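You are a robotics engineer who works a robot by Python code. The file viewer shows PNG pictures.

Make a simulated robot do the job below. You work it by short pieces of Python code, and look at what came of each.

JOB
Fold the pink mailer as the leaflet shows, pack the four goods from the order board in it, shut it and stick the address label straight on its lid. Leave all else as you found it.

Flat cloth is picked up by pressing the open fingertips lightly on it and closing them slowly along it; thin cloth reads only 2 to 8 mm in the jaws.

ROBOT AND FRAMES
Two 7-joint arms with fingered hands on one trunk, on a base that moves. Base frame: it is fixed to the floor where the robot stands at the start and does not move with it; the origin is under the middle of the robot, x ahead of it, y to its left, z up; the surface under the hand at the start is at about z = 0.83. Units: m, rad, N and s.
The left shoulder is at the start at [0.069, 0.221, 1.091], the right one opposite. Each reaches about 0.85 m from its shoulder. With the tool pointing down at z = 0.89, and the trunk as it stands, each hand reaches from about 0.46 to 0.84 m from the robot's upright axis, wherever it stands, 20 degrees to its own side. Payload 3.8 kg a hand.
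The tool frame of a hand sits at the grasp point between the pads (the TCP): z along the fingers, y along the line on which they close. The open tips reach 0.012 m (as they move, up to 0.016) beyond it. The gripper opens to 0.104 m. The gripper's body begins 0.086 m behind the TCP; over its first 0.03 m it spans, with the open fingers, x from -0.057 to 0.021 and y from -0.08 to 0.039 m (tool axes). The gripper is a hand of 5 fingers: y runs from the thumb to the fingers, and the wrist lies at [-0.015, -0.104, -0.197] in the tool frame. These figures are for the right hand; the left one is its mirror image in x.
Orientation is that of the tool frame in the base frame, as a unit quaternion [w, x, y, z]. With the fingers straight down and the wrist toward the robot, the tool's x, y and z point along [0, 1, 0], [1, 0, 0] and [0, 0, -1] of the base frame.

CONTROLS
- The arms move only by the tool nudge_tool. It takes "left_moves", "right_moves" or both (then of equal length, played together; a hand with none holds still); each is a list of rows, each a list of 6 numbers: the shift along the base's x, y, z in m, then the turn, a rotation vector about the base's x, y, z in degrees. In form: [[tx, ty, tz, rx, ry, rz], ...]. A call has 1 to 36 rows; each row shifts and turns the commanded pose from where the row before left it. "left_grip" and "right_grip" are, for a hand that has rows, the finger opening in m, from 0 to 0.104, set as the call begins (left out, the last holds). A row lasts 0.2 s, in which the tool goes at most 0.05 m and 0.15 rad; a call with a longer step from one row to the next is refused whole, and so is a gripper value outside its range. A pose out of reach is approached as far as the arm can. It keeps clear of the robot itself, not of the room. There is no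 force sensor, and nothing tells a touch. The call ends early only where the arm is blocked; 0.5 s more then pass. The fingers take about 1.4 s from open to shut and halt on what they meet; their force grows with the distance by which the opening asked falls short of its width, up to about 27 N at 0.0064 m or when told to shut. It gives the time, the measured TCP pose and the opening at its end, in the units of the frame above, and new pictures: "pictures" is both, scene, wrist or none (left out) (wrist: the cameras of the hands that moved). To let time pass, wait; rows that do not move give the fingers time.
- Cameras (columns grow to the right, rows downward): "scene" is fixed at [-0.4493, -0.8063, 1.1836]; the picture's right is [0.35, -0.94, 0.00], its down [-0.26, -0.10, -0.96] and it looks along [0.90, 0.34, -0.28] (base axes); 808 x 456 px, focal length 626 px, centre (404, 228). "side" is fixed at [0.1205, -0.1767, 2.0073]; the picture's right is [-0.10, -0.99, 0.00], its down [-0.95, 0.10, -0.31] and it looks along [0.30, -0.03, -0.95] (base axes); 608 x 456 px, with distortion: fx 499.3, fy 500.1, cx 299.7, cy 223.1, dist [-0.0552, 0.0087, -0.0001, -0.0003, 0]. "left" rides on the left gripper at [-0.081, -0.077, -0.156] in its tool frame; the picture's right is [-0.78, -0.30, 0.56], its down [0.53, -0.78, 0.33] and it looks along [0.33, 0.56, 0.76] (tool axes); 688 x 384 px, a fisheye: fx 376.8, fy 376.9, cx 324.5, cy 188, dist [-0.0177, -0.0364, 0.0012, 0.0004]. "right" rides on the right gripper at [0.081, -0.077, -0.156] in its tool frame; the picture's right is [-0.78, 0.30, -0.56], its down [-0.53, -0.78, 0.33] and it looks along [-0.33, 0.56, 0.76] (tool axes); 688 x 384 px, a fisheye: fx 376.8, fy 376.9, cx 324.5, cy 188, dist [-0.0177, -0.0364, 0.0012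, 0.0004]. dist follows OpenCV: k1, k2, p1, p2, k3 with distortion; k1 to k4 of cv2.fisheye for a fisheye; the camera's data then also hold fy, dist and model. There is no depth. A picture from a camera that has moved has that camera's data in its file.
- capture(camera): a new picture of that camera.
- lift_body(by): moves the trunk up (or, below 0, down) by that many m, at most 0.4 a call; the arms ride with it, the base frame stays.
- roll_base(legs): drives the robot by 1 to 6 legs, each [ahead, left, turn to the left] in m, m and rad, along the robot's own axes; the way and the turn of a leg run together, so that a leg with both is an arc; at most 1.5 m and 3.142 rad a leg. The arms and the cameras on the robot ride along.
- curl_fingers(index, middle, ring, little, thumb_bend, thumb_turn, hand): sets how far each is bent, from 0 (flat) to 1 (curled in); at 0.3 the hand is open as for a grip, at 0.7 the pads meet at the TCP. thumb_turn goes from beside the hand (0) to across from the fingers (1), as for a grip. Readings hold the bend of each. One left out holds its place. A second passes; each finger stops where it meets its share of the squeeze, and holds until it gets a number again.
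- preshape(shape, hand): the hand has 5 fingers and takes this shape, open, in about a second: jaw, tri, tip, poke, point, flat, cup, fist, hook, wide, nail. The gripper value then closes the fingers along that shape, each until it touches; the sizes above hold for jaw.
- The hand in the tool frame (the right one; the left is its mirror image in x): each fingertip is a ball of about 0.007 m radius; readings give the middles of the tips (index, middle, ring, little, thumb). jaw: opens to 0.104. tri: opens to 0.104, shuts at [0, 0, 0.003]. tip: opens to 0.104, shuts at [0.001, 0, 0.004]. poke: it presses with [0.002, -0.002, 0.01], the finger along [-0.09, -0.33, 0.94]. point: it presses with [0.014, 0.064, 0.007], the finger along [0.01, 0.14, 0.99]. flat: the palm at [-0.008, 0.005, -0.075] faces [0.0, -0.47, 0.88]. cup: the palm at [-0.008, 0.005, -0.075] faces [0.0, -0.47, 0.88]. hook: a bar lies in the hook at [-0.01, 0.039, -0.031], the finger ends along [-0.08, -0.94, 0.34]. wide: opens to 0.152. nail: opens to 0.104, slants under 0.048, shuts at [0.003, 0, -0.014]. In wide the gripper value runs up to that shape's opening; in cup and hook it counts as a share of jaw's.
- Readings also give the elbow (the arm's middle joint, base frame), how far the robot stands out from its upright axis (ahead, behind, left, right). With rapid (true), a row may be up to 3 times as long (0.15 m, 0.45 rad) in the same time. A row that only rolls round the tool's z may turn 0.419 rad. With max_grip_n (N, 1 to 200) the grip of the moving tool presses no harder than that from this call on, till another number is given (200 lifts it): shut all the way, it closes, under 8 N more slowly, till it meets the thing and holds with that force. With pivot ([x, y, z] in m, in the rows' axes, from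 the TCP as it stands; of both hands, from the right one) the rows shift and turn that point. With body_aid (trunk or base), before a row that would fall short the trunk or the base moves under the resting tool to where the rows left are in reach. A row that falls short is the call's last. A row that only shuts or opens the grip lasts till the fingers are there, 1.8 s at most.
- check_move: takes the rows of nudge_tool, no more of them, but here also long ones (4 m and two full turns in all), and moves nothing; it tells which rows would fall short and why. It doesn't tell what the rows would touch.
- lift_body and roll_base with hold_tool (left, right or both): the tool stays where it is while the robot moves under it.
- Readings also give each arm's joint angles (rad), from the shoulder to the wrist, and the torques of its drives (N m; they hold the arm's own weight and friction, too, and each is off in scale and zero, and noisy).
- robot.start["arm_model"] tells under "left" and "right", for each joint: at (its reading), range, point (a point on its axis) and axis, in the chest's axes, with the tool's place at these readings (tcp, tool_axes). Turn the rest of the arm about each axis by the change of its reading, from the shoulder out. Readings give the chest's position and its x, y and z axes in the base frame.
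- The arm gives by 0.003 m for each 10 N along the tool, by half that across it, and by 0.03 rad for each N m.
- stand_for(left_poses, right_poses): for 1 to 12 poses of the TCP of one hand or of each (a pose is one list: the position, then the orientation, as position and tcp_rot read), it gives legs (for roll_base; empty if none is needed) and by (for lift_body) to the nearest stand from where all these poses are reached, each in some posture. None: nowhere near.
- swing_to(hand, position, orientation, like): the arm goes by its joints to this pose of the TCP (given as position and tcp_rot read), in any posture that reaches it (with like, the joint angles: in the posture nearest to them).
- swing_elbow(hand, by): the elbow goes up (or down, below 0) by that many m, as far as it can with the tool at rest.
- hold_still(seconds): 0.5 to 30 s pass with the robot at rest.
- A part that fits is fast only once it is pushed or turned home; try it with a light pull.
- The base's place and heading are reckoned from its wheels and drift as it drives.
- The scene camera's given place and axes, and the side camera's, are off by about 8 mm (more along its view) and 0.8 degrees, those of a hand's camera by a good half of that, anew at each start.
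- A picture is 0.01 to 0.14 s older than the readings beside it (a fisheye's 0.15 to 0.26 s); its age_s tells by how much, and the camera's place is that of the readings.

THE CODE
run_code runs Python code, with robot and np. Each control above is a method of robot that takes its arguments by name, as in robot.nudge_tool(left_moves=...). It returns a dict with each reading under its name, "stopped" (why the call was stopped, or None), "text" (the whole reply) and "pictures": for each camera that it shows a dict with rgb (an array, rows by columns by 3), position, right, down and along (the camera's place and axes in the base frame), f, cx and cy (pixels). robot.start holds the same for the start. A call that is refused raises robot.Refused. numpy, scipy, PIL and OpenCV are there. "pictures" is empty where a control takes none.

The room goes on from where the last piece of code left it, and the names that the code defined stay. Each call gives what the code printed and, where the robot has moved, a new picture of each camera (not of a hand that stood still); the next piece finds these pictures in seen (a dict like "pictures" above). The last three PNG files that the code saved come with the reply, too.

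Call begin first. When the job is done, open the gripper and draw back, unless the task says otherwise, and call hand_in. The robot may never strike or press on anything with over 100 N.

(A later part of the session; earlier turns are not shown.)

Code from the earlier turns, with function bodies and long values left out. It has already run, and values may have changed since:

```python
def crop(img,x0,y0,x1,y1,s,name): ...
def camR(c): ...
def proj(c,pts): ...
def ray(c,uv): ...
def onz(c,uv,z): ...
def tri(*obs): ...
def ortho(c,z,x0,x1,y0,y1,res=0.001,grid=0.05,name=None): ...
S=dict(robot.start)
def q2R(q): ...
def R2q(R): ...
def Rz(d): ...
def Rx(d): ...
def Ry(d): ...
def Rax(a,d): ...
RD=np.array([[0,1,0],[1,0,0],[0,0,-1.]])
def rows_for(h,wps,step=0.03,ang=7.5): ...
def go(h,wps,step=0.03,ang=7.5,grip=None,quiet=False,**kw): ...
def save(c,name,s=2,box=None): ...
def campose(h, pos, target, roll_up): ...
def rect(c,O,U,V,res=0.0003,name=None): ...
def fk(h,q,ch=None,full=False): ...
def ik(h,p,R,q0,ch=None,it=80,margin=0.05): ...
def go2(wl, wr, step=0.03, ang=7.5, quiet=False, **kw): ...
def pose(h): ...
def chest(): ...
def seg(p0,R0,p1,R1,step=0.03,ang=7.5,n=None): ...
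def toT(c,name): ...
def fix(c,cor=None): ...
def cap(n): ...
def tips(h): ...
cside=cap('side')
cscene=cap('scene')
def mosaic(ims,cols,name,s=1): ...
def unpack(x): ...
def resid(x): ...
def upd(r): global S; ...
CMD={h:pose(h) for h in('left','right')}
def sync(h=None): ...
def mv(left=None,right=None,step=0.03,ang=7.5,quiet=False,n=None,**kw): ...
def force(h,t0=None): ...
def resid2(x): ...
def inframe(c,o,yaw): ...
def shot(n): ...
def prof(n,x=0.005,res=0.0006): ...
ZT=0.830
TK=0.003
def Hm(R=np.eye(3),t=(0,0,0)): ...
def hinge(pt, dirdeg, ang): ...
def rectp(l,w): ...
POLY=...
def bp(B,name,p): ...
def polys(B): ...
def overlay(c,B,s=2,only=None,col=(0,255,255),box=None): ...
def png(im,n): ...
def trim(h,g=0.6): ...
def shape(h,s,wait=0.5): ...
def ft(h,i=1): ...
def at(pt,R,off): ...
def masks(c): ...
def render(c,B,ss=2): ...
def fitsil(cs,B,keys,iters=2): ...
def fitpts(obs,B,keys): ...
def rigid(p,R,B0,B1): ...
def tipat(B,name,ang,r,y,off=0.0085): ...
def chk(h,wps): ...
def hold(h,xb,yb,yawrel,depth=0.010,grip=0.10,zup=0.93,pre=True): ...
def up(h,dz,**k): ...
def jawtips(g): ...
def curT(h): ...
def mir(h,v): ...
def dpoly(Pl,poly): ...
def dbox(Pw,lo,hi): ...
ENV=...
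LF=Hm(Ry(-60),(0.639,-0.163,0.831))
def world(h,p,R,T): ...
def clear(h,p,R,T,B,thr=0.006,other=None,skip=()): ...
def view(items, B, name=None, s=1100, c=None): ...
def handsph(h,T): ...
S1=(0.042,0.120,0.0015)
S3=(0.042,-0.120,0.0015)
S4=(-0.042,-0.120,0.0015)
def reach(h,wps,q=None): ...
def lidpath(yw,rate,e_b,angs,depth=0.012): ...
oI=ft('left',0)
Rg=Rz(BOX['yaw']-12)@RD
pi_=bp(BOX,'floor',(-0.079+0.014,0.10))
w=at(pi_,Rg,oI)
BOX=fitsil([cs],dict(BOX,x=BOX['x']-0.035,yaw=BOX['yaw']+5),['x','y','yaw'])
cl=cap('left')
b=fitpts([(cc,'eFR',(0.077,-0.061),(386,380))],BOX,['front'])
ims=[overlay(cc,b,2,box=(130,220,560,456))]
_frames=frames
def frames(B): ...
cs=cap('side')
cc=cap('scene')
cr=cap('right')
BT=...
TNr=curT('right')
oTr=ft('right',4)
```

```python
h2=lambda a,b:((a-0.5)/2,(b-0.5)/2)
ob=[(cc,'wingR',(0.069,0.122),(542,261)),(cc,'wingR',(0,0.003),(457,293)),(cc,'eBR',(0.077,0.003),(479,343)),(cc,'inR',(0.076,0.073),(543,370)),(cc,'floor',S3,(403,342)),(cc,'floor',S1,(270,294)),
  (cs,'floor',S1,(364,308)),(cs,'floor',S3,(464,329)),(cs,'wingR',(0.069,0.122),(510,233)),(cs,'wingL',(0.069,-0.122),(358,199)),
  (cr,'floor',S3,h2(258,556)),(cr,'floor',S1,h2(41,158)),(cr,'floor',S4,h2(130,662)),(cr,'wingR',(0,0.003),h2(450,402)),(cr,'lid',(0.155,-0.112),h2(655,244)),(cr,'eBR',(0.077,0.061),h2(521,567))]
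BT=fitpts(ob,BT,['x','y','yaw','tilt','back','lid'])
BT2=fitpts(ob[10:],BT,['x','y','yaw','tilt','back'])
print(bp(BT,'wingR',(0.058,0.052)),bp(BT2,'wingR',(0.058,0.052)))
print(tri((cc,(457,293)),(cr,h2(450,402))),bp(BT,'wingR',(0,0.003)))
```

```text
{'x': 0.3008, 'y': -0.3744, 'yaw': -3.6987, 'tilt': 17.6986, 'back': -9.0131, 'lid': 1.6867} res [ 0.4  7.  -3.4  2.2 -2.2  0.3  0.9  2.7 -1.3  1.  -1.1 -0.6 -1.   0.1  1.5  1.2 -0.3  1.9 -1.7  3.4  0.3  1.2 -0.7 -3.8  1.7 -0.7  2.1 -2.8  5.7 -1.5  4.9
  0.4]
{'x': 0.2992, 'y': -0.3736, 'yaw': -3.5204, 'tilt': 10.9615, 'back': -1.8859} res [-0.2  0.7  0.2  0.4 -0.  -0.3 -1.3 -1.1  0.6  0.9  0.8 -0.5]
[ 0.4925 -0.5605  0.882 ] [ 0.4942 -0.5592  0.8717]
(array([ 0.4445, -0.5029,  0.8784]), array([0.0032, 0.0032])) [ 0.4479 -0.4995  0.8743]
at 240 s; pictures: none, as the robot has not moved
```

```python
BT=dict(BT,x=0.3005,y=-0.374,yaw=-3.6,tilt=14.5,back=-4,lid=0)
BF=dict(BT,tilt=0,back=0)
def hookpose(B,yw,pit,pt,off,roll=0):
    Fl=frames(B)['lid']; Rl=Fl[:3,:3]
    R=Rax(Rz(B['yaw'])[:,1],roll)@Rl@Rz(yw)@Ry(-pit)@RD
    return at(bp(B,'lid',(pt[0],pt[1],-off)),R,oTr)
yw,pit=60,28
dd=np.array([np.cos(np.radians(yw)),np.sin(np.radians(yw))]); e2=np.array([0.066,-0.180])
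for d,off in((-0.02,0.018),(0,0.018),(0.013,0.018),(0.013,0.009)):
    w=hookpose(BT,yw,pit,e2+dd*d,off); print(d,off,clear('right',*w,TNr,BT,thr=0.012))
path=[]
for a in(14,30,45,60,75,85):
    B=dict(BF,back=a); w=hookpose(B,yw,pit,e2+dd*0.013+[0,0.008*min(1,a/45)],0.009,roll=0.25*(a-14)); path.append(w)
    print(a,clear('right',*w,TNr,B,thr=0.004))
w0=hookpose(BT,yw,pit,e2-dd*0.02,0.018)
chk('right',[(w0[0]+[0,0,0.07],w0[1]),w0,hookpose(BT,yw,pit,e2+dd*0.013,0.018)]+path)
Rh=Rz(BF['yaw']-80)@RD; ph=bp(BF,'floor',(0.010,-0.02)); ph[2]=0.844
print(clear('left',ph,Rh,jawtips(0.1),dict(BF,back=75,lid=5),other=('right',*path[-1],TNr)))
view([('right',*path[-2],TNr),('left',ph,Rh,jawtips(0.1))],dict(BF,back=75),'a.png');
```

```text
-0.02 0.018 {'index/wingR': 7, 'index_tip/wingR': 9, 'middle/wingR': 8, 'middle_tip/wingR': 9, 'flange/shelf': -12, 'wrist/shelf': -14}
0 0.018 {'index/wingR': 7, 'index_tip/wingR': 7, 'middle/wingR': 8, 'middle_tip/wingR': 9, 'ring/wingR': 9, 'thumb_tip/wingR': 9, 'flange/shelf': 3, 'wrist/shelf': -24}
0.013 0.018 {'index/wingR': 7, 'index_tip/wingR': 7, 'middle/wingR': 8, 'middle_tip/wingR': 9, 'ring/wingR': 9, 'thumb/wingR': 5, 'thumb_tip/wingR': 8, 'wrist/shelf': -26}
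0.013 0.009 {'thumb/wingR': -1, 'thumb_tip/wingR': -1, 'wrist/shelf': -25}
14 {'thumb/wingR': -3, 'thumb_tip/wingR': -1, 'wrist/shelf': -18}
30 {'thumb/wingR': -5, 'thumb_tip/wingR': -2}
45 {'thumb/wingR': -7, 'thumb_tip/wingR': -2}
60 {'thumb/wingR': -7, 'thumb_tip/wingR': -2}
75 {'thumb/wingR': -8, 'thumb_tip/wingR': -3}
85 {'thumb/wingR': -8, 'thumb_tip/wingR': -3}
['every row is in reach']
{'index_tip/floor': 1, 'middle_tip/floor': 0, 'ring_tip/floor': 4, 'thumb_tip/floor': 2, 'index_tip/table': 4, 'middle_tip/table': 3, 'thumb_tip/table': 5}
at 240 s; pictures: scene, side, a.png
```

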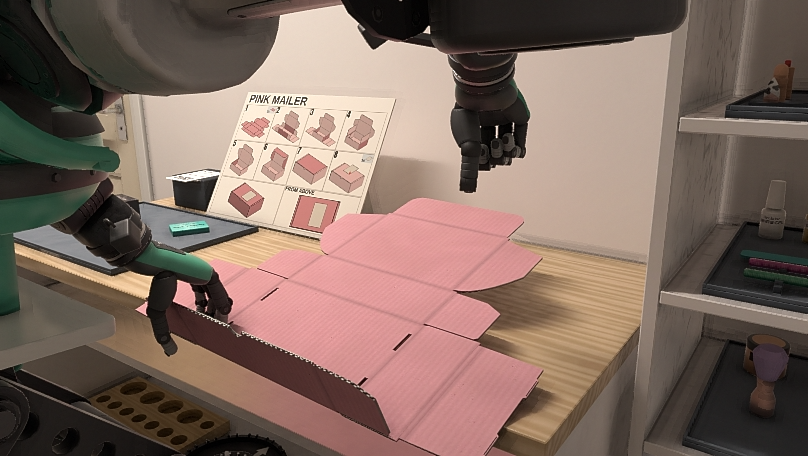

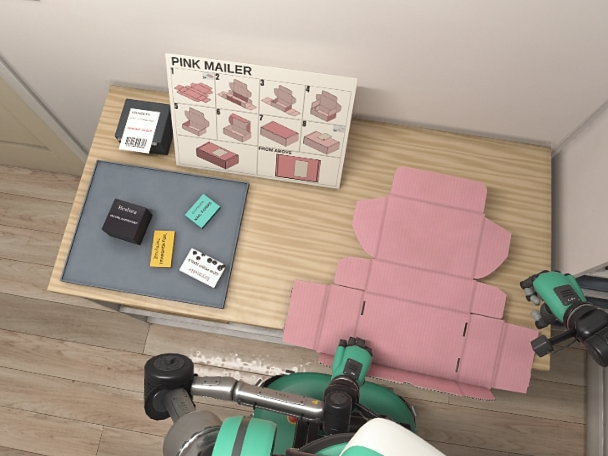

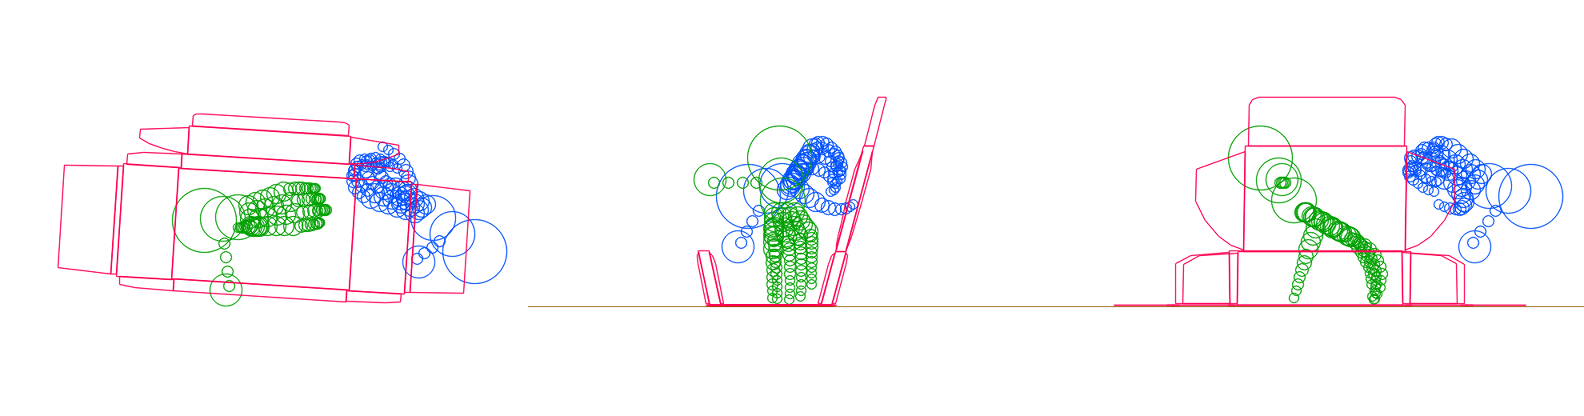

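```python
print(tri((cscene,(641,326)),(cside,(553,283))))
for yw,pit,e2 in((40,28,(0.052,-0.1725)),(35,28,(0.050,-0.1715)),(45,35,(0.052,-0.1725))):
    dd=np.array([np.cos(np.radians(yw)),np.sin(np.radians(yw))]); e2=np.array(e2); print(yw,pit)
    for d,off in((-0.018,0.018),(0,0.018),(0.013,0.018)):
        w=hookpose(BT,yw,pit,e2+dd*d,off); print('  ',d,off,{k:v for k,v in clear('right',*w,TNr,BT,thr=0.03).items() if 'wing' not in k or v<6})
```

```text
(array([ 0.4825, -0.7161,  0.8575]), array([0.0182, 0.0182]))
40 28
   -0.018 0.018 {'thumb/eBR': 9, 'thumb/table': 9, 'thumb_tip/table': 9}
   0 0.018 {'index/lid': 9, 'thumb/eBR': 9, 'thumb/table': 9, 'thumb_tip/table': 9}
   0.013 0.018 {'index/lid': 9, 'middle/lid': 9, 'thumb/wingR': 5, 'thumb/eBR': 9, 'thumb/table': 9, 'thumb_tip/table': 9}
35 28
   -0.018 0.018 {'thumb/eBR': 9, 'thumb_tip/eBR': 9, 'thumb/table': 9, 'thumb_tip/table': 9}
   0 0.018 {'thumb/eBR': 9, 'thumb/table': 9, 'thumb_tip/table': 9}
   0.013 0.018 {'index/lid': 9, 'thumb/wingR': 5, 'thumb/eBR': 9, 'thumb/table': 9, 'thumb_tip/table': 9}
45 35
   -0.018 0.018 {'thumb/eBR': 9, 'thumb/table': 9, 'thumb_tip/table': 9}
   0 0.018 {'thumb/eBR': 9, 'thumb/table': 9, 'thumb_tip/table': 9}
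   0.013 0.018 {'index/lid': 9, 'thumb/eBR': 9, 'thumb/table': 9, 'thumb_tip/table': 9, 'wrist/shelf': 9}
at 240 s; pictures: none, as the robot has not moved
```

```python
def clear(h,p,R,T,B,thr=0.006,other=None,skip=()):
    n,Pw,r=world(h,p,R,T); F=frames(B); D={}
    for k,poly in POLY.items():
        D[k]=dpoly((Pw-F[k][:3,3])@F[k][:3,:3],poly)-r-TK/2
    for k,(lo,hi) in ENV.items(): D[k]=dbox(Pw,lo,hi)-r
    D['leaflet']=dpoly((Pw-LF[:3,3])@LF[:3,:3],[(0,0),(0.303,0),(0.303,0.42),(0,0.42)])-r-0.002
    if other is not None:
        n2,P2,r2=world(*other); D['other']=(np.linalg.norm(Pw[:,None]-P2[None],axis=2)-r2[None]).min(1)-r-0.015
    res={}
    for k,d in D.items():
        if k in skip: continue
        for i in np.where(d<thr)[0]:
            key=n[i]+'/'+k; res[key]=min(res.get(key,999),round(float(d[i])*1000))
    return res
yw,pit=40,28; e2=np.array((0.052,-0.1725)); dd=np.array([np.cos(np.radians(yw)),np.sin(np.radians(yw))])
w0=hookpose(BT,yw,pit,e2-dd*0.018,0.018)
mv(right=[(w0[0]+[-0.02,0,0.07],w0[1])]); trim('right')
mv(right=[w0],step=0.015); trim('right',0.4)
cr1=cap('right')
mv(right=[hookpose(BT,yw,pit,e2+dd*0.013,0.018)],step=0.008)
cr2=cap('right')
mosaic([overlay(cr1,BT,2,box=(150,100,500,384)),overlay(cr2,BT,2,box=(150,100,500,384))],2,'a.png')
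```

```text
right [ 0.485  -0.5515  0.9338] err mm [-4.3  0.4 -1.5] ang 0.62 gap 0.0249
right [ 0.5105 -0.5502  0.8638] err mm [ 1.2  1.7 -1.5] ang 0.26 gap 0.0249
right [ 0.5344 -0.5315  0.8702] err mm [0.5 2.  0.3] ang 0.45 gap 0.0249
at 246 s; pictures: scene, right, side, a.png
```

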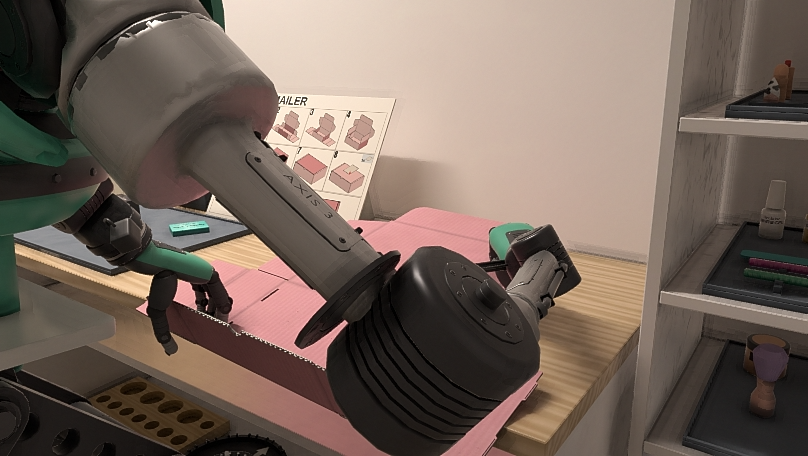

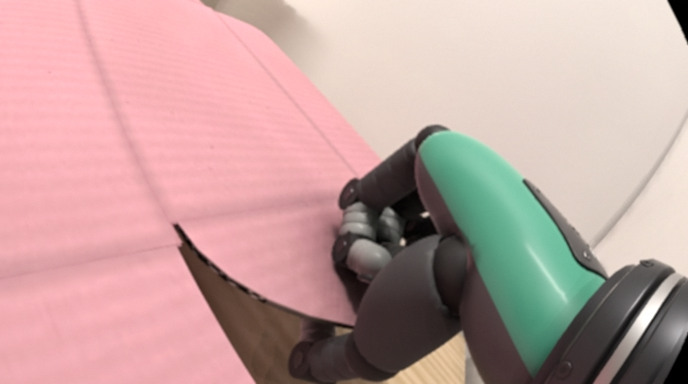

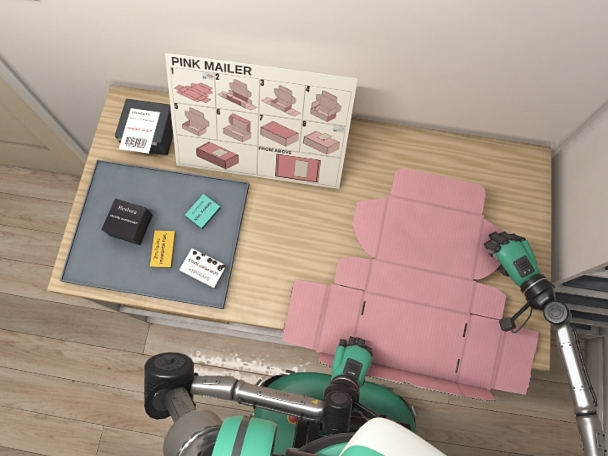

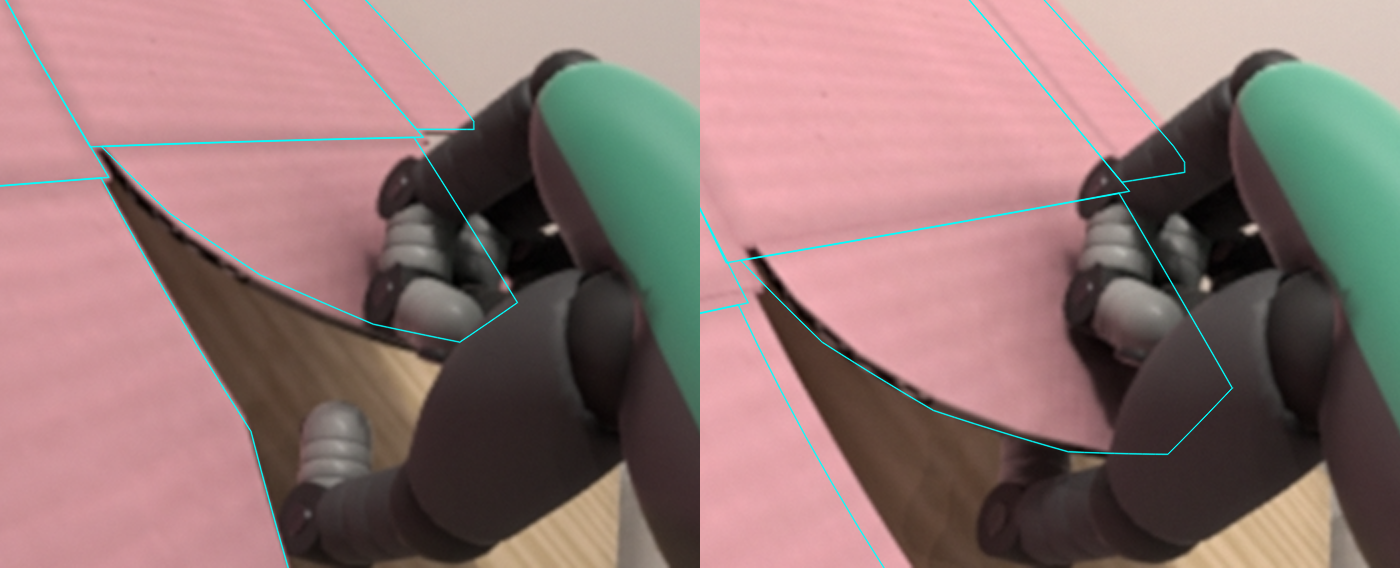

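```python
mv(right=[hookpose(BT,yw,pit,e2+dd*0.016,0.008)],step=0.005)
up('left',0.02,step=0.005); cr1=cap('right')
up('left',0.10); trim('left')
cs=cap('side'); cr=cap('right')
Rh=Rz(BF['yaw']-80)@RD; ph=bp(BF,'floor',(0.012,-0.02))
mv(left=[([ph[0],ph[1],0.965],Rh)],left_grip=0.10); trim('left')
cl=cap('left')
mosaic([overlay(cr,BT,1),overlay(cl,BT,1)],2,'a.png')
```

```text
right [ 0.534  -0.5307  0.8783] err mm [-0.4  1.1 -1.9] ang 0.44 gap 0.0249
MSG: ['left hand out of reach, approached as far as the arm can: row 1 (row 1: joint 4 at its end (1 is at the shoulder); short by 0.024 m and 0.0 rad)']
left [ 0.2157 -0.2587  0.8569] err mm [  0.1  -1.7 -98.2] ang 0.36 gap 0.0399
Traceback (most recent call last):
  File "code52", line 4, in <module>
    up('left',0.10); trim('left')
    ~~^^^^^^^^^^^^^
  File "code32", line 7, in up
    def up(h,dz,**k): mv(**{h:[(CMD[h][0]+[0,0,dz],None)]},quiet=True,**k)
                      ~~^^^^^^^^^^^^^^^^^^^^^^^^^^^^^^^^^^^^^^^^^^^^^^^^^^
  File "code17", line 35, in mv
    if bad: raise RuntimeError('move fell short or was stopped')
            ^^^^^^^^^^^^^^^^^^^^^^^^^^^^^^^^^^^^^^^^^^^^^^^^^^^^
RuntimeError: move fell short or was stopped
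at 249 s; pictures: scene, right, left, side
```

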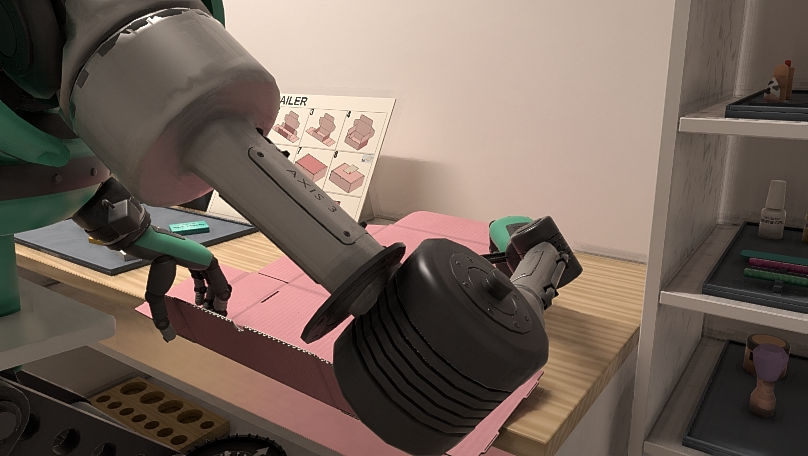

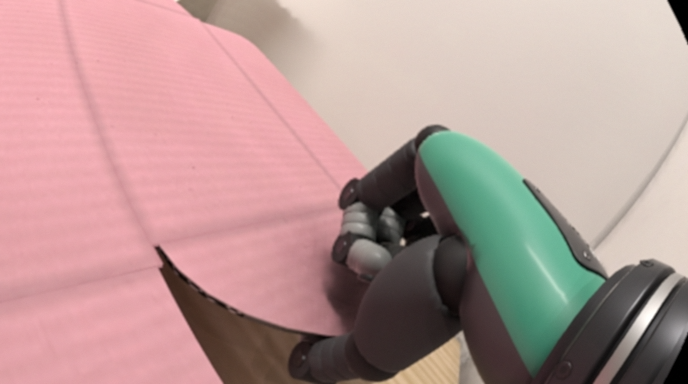

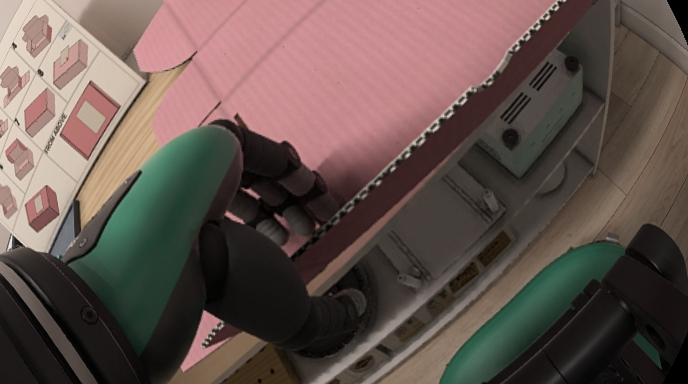

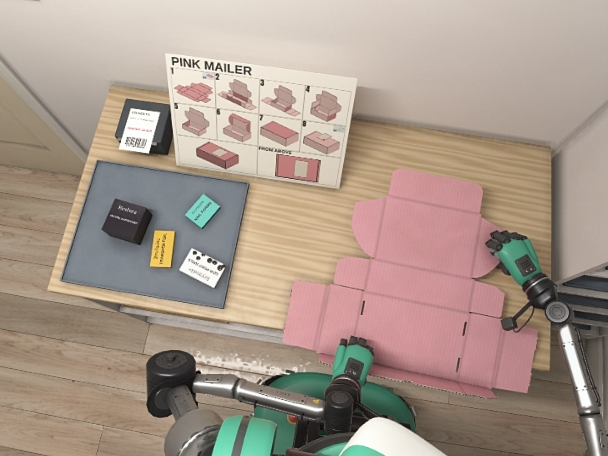

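```python
p,R=CMD['left']
wp=[(p+[0.002,-0.05,0.03],Rz(-12)@Ry(5)@RD),(p+[0.004,-0.09,0.085],Rz(-12)@Ry(8)@RD),([0.27,-0.37,0.97],Rz(-40)@Ry(3)@RD)]
Rh=Rz(BF['yaw']-80)@RD; ph=bp(BF,'floor',(0.012,-0.02)); wp.append(([ph[0],ph[1],0.965],Rh))
if chk('left',wp):
    mv(left=wp); mv(left=[(None,None)],left_grip=0.10); trim('left')
cl=cap('left'); cs=cap('side'); cr=cap('right')
mosaic([overlay(cr,BT,1),overlay(cl,BT,1)],2,'a.png')
```

```text
['every row is in reach']
left [ 0.3128 -0.396   0.9614] err mm [ 1.6 -1.3 -3.6] ang 0.38 gap 0.0404
left [ 0.3128 -0.396   0.9612] err mm [ 1.6 -1.3 -3.8] ang 0.45 gap 0.0957
at 258 s; pictures: scene, left, side, a.png
```

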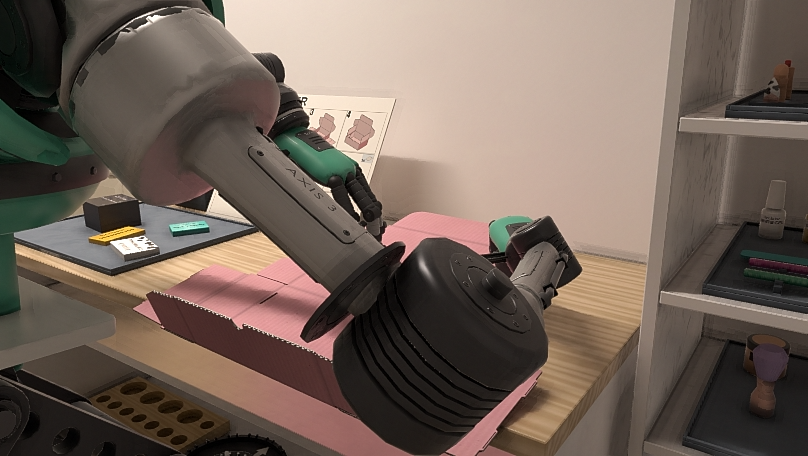

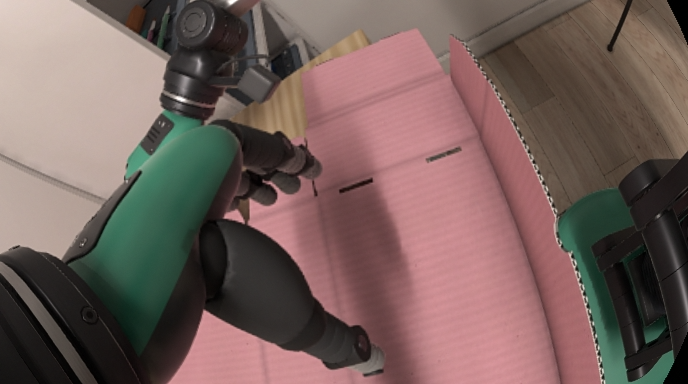

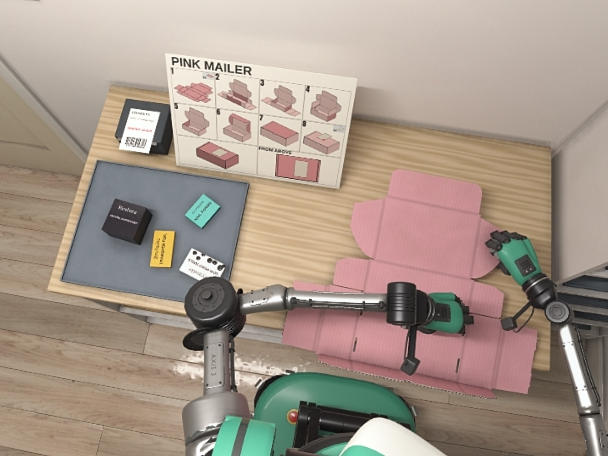

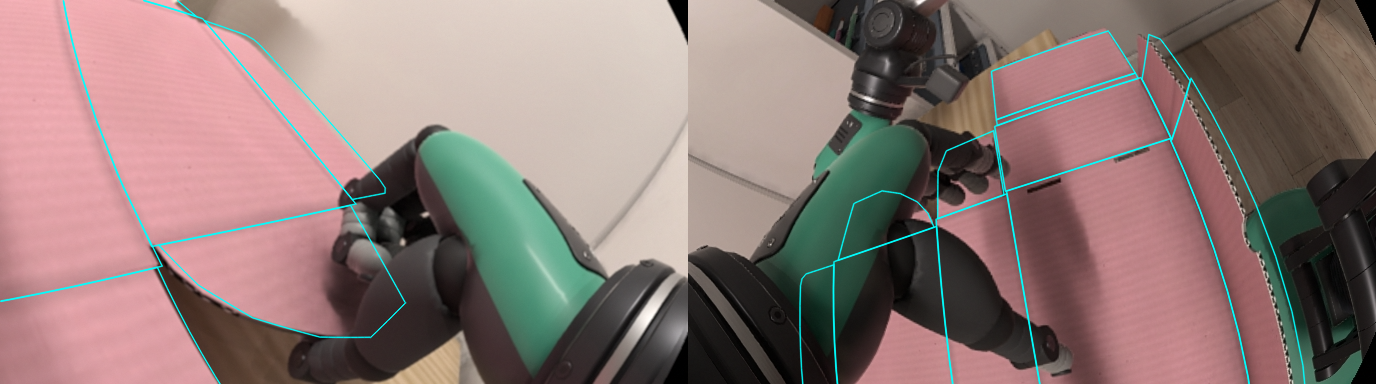

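```python
BF=dict(BF,x=0.302,y=-0.374,yaw=-3.5)
Rh=Rz(BF['yaw']-85)@RD; ph=bp(BF,'floor',(0.018,-0.03))
mv(left=[([ph[0],ph[1],0.885],Rh)]); trim('left'); t0l=force('left')
def hk(a,inw=0.0): return hookpose(dict(BF,back=a),yw,pit,e2+dd*0.016+[0,inw],0.009,roll=0.25*(a-20)+6)
mv(left=[([ph[0],ph[1],0.8355],Rh)],right=[hk(20,0.002)],step=0.006); print(force('left',t0l))
cr1=cap('right')
mv(right=[hk(30,0.004),hk(40,0.006)],step=0.008,ang=3); print(force('left',t0l))
cr=cap('right'); cs=cap('side')
mosaic([overlay(cr1,dict(BF,back=20),1),overlay(cr,dict(BF,back=40),1)],2,'a.png')
```

```text
left [ 0.3191 -0.404   0.8867] err mm [0.9 1.1 1.7] ang 0.28 gap 0.0957
left [ 0.318  -0.4086  0.8426] err mm [-0.1 -3.5  7.1] ang 1.66 gap 0.0983
right [ 0.5336 -0.5284  0.8802] err mm [-1.1  0.6  0.6] ang 0.44 gap 0.0247
[ 5.4682  0.5028 13.2975]
right [ 0.5099 -0.5235  0.9285] err mm [-0.2 -0.1 -2. ] ang 0.34 gap 0.0253
[ 4.0979  4.4888 15.7375]
at 264 s; pictures: scene, right, left, side, a.png
```

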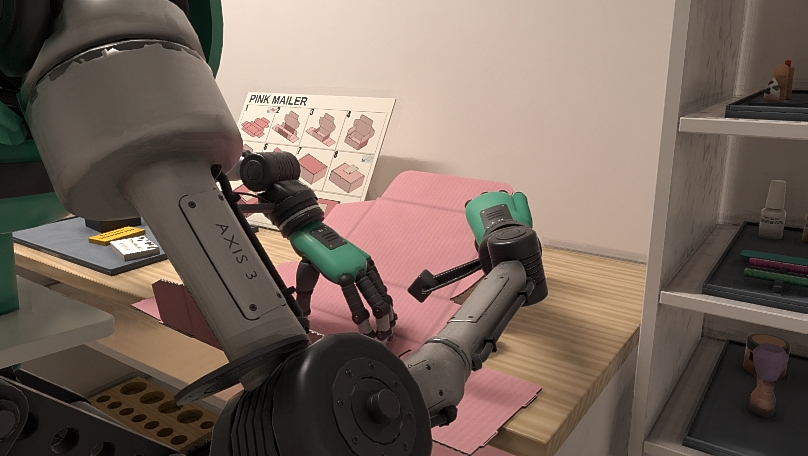

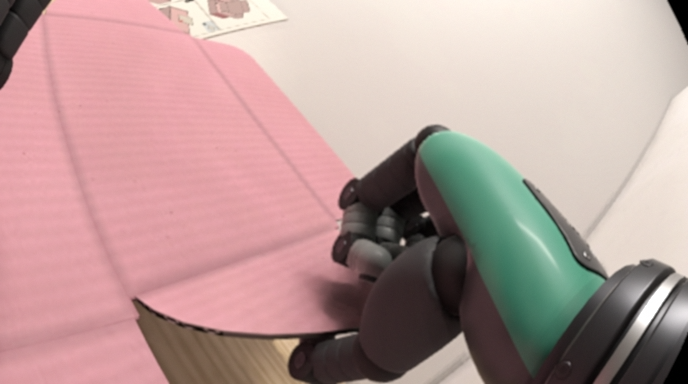

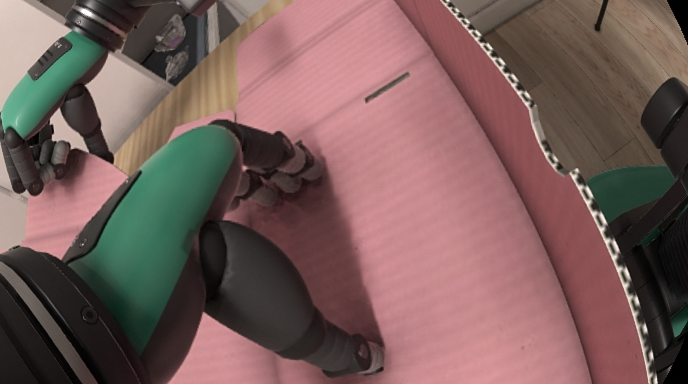

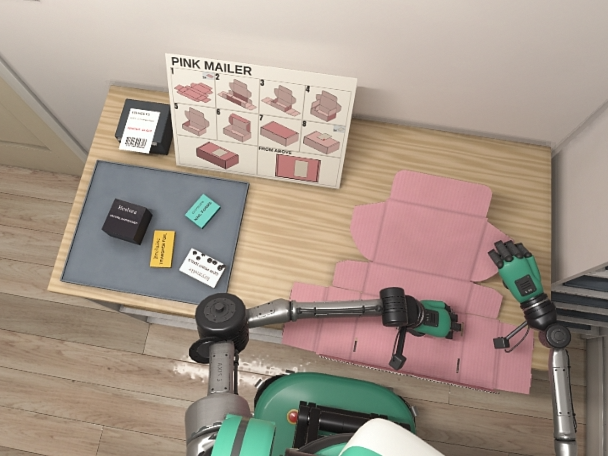

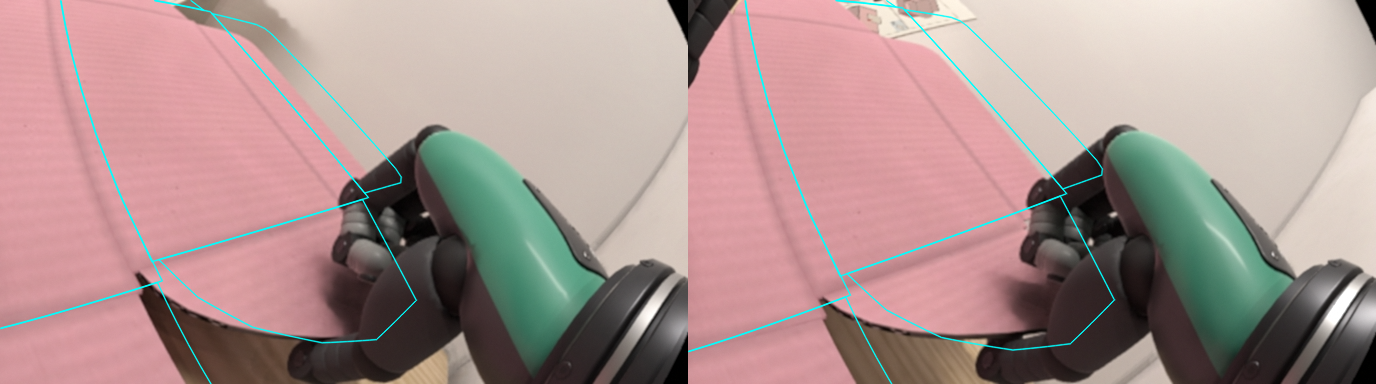

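```python
def arm(h):
    P_,R_,pts,axs=fk(h,S[h+'_joint angles'],None,True); return 'elbow',pts[3].round(3),'wrist',pts[5].round(3),'q',np.round(S[h+'_joint angles'],2)
print(arm('right'))
def hk(a,inw=0.0): return hookpose(dict(BF,back=a),yw,pit,e2+dd*0.016+[0,inw],0.009,roll=0.25*(min(a,40)-20)+6+0.6*max(0,a-40))
ims=[]
for aa in((50,60),(70,80)):
    wp=[hk(a,0.006+(a-40)*0.0001) for a in aa]
    print(clear('right',*wp[-1],TNr,dict(BF,back=aa[-1]-15,lid=8,wingR=22),other=('left',*pose('left'),curT('left'))))
    if not chk('right',wp): break
    mv(right=wp,step=0.008,ang=3); print(force('left',t0l),arm('right'))
    cr=cap('right'); ims.append(overlay(cr,dict(BF,back=aa[-1]-15,lid=8,wingR=22),1))
mosaic(ims,2,'a.png')
```

```text
('elbow', array([ 0.   , -0.676,  0.977]), 'wrist', array([ 0.328, -0.643,  0.975]), 'q', array([-0.04,  0.66, -0.02,  1.82,  2.  , -0.42, -1.66]))
{'thumb/wingR': -3, 'thumb_tip/wingR': -5}
['every row is in reach']
right [ 0.4722 -0.5182  0.9673] err mm [ 0.1  0.9 -0.5] ang 0.38 gap 0.0256
[ 5.0226 -0.4435 12.9282] ('elbow', array([-0.043, -0.658,  0.967]), 'wrist', array([ 0.285, -0.637,  0.99 ]), 'q', array([-0.21,  0.57,  0.13,  2.  ,  2.04, -0.46, -1.8 ]))
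{'thumb/wingR': 0, 'thumb_tip/wingR': -4}
['every row is in reach']
right [ 0.4255 -0.5133  0.9905] err mm [1.4 0.8 0.1] ang 0.74 gap 0.0275
[ 4.3986  1.1697 14.3706] ('elbow', array([-0.09 , -0.611,  0.954]), 'wrist', array([ 0.237, -0.632,  0.986]), 'q', array([-0.36,  0.38,  0.27,  2.14,  2.11, -0.59, -2.04]))
at 271 s; pictures: scene, right, side, a.png
```

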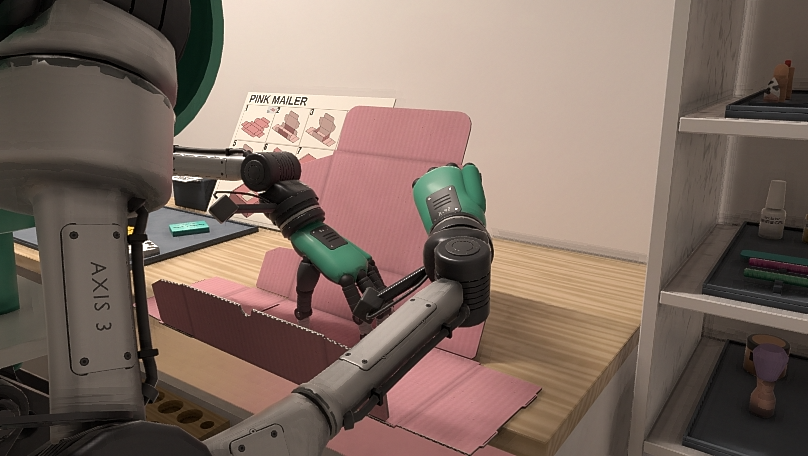

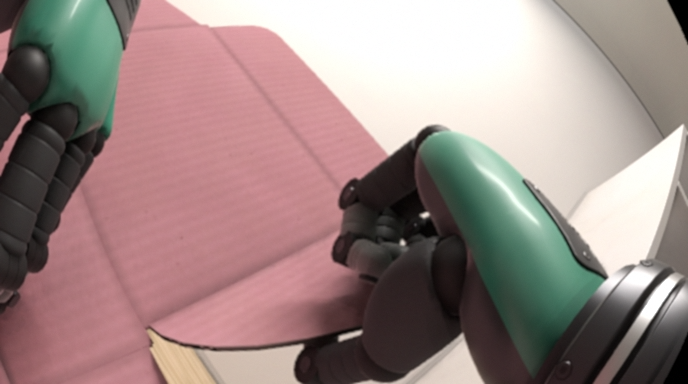

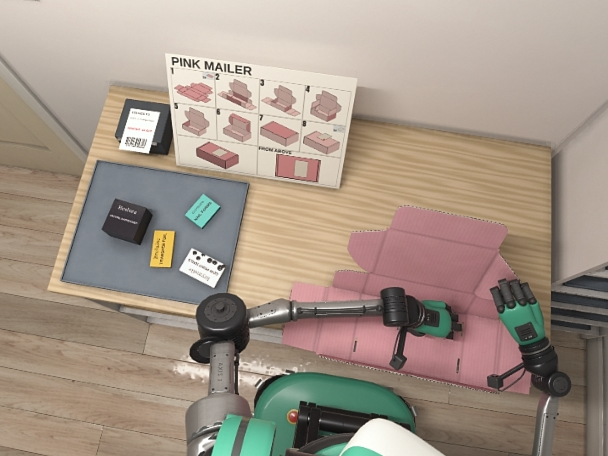

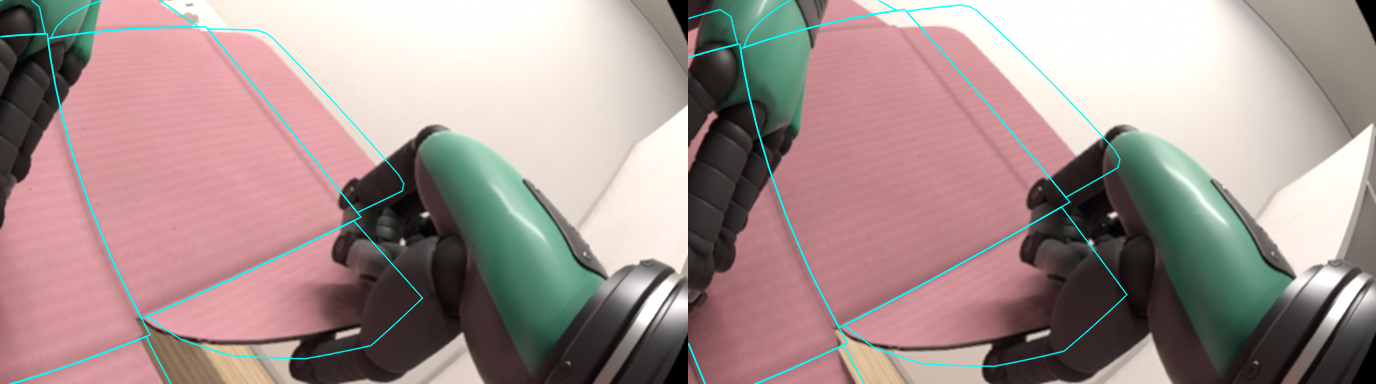

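```python
def hk(a,inw=0.0,d=0.016,off=0.009): return hookpose(dict(BF,back=a),yw,pit,e2+dd*d+[0,inw],off,roll=0.25*(min(a,40)-20)+6+0.6*max(0,min(a,80)-40)+0.9*max(0,a-80))
wp=[hk(88,0.011),hk(97,0.012)]
print(clear('right',*wp[-1],TNr,dict(BF,back=80,lid=6,wingR=35),other=('left',*pose('left'),curT('left'))))
print(clear('left',*pose('left'),curT('left'),dict(BF,back=80,lid=6,wingR=35)))
if chk('right',wp):
    mv(right=wp,step=0.008,ang=3); print(force('left',t0l),arm('right'))
cs1=cap('side'); cc1=cap('scene')
mv(right=[hk(80,0.010),hk(65,0.007),hk(50,0.002)],step=0.012,ang=4)
cr=cap('right'); cs=cap('side')
b=fitsil([cs],dict(BF,back=48,lid=0,wingR=5),['x','y','yaw','back','lid'])
png(overlay(cr,b),'a.png')
```

```text
{'middle/wingR': 6, 'ring/wingR': -5, 'ring_tip/wingR': -3, 'little/wingR': -7, 'little_tip/wingR': 1, 'thumb/wingR': -4, 'thumb_tip/wingR': -7}
{'index_tip/floor': 1, 'middle_tip/floor': 1, 'ring_tip/floor': 4, 'thumb_tip/floor': 1, 'index_tip/table': 4, 'middle_tip/table': 4, 'thumb_tip/table': 4}
['every row is in reach']
right [ 0.3835 -0.5104  0.9988] err mm [ 2.1 -0.8  4.1] ang 1.48 gap 0.0289
[ 3.8702  0.3052 15.4081] ('elbow', array([-0.131, -0.584,  0.961]), 'wrist', array([ 0.195, -0.628,  0.986]), 'q', array([-0.5 ,  0.28,  0.34,  2.24,  2.16, -0.67, -2.13]))
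right [ 0.4915 -0.525   0.949 ] err mm [-0.8  1.4 -1.7] ang 0.15 gap 0.0244
{'x': 0.3034, 'y': -0.3725, 'yaw': -2.9881, 'back': 52.7131, 'lid': -10.9683} it 24 err 624.4
at 278 s; pictures: scene, right, side, a.png
```

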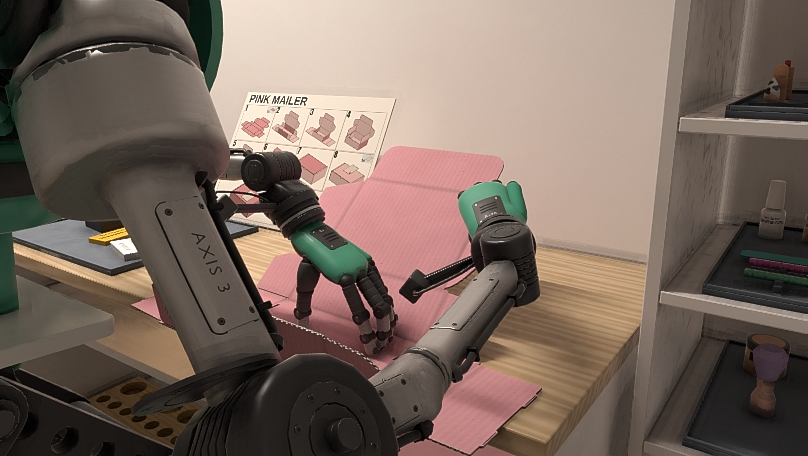

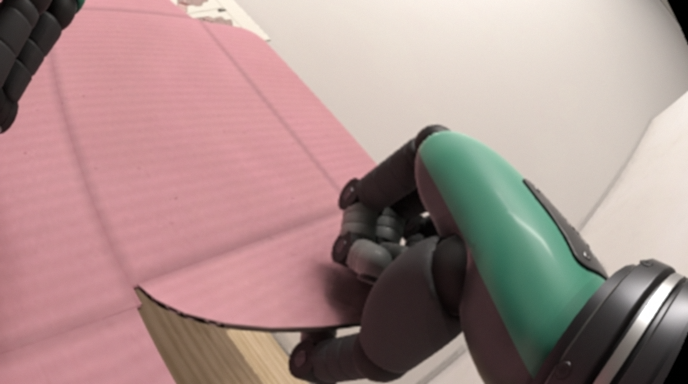

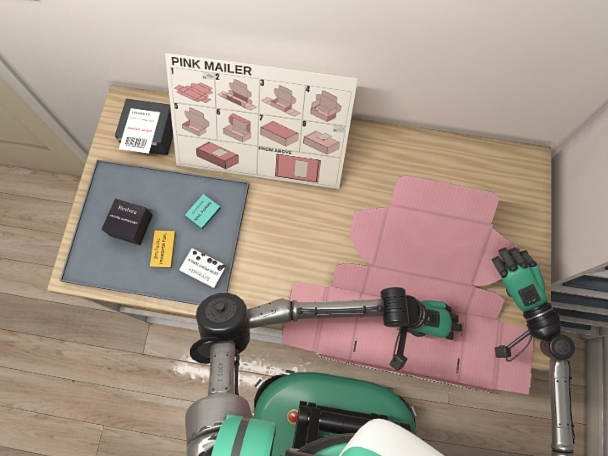

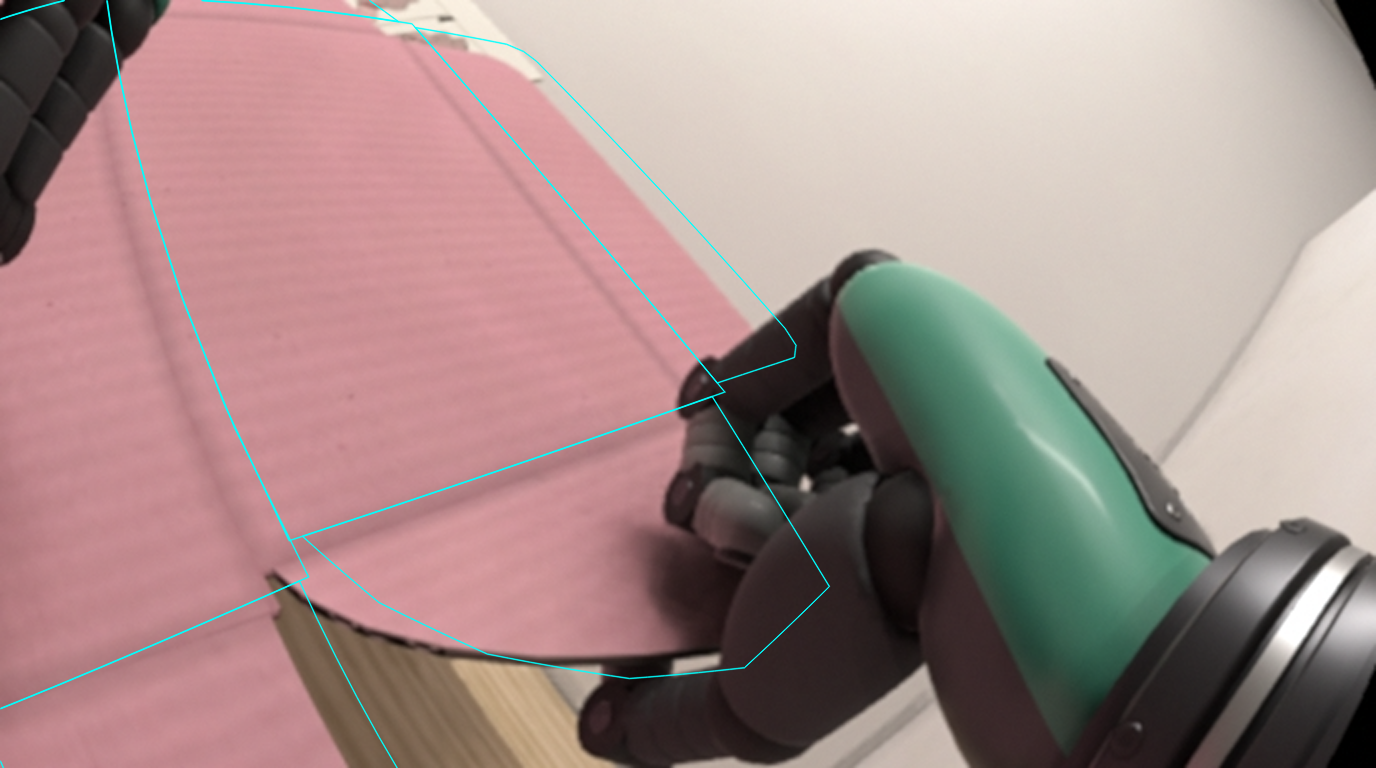

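```python
mv(right=[hk(46,0.0,d=0.010),hk(44,0,d=-0.03)],step=0.008)
mv(right=[(CMD['right'][0]+[-0.06,-0.03,0.03],None),([0.33,-0.60,1.03],Rz(20)@Ry(-10)@RD)]); trim('right')
upd(robot.hold_still(seconds=0.5))
cr=cap('right'); cs=cap('side'); cc=cap('scene')
b=fitsil([cs,cr],dict(BF,back=38,lid=0,wingR=10,front=78),['x','y','yaw','back','wingR','front'])
png(overlay(cr,b),'a.png'); png(overlay(cs,b,2,box=(260,140,580,420)),'b.png')
```

```text
right [ 0.4753 -0.5572  0.9135] err mm [-0.8 -0.2 -0.9] ang 0.43 gap 0.0244
right [ 0.3288 -0.601   1.0283] err mm [-1.2 -1.  -1.7] ang 0.42 gap 0.0244
{'x': 0.2979, 'y': -0.3712, 'yaw': -3.1579, 'back': 36.7866, 'wingR': 20.7543, 'front': 83.0204} it 4 err 778.7
at 286 s; pictures: scene, right, side, a.png, b.png
```

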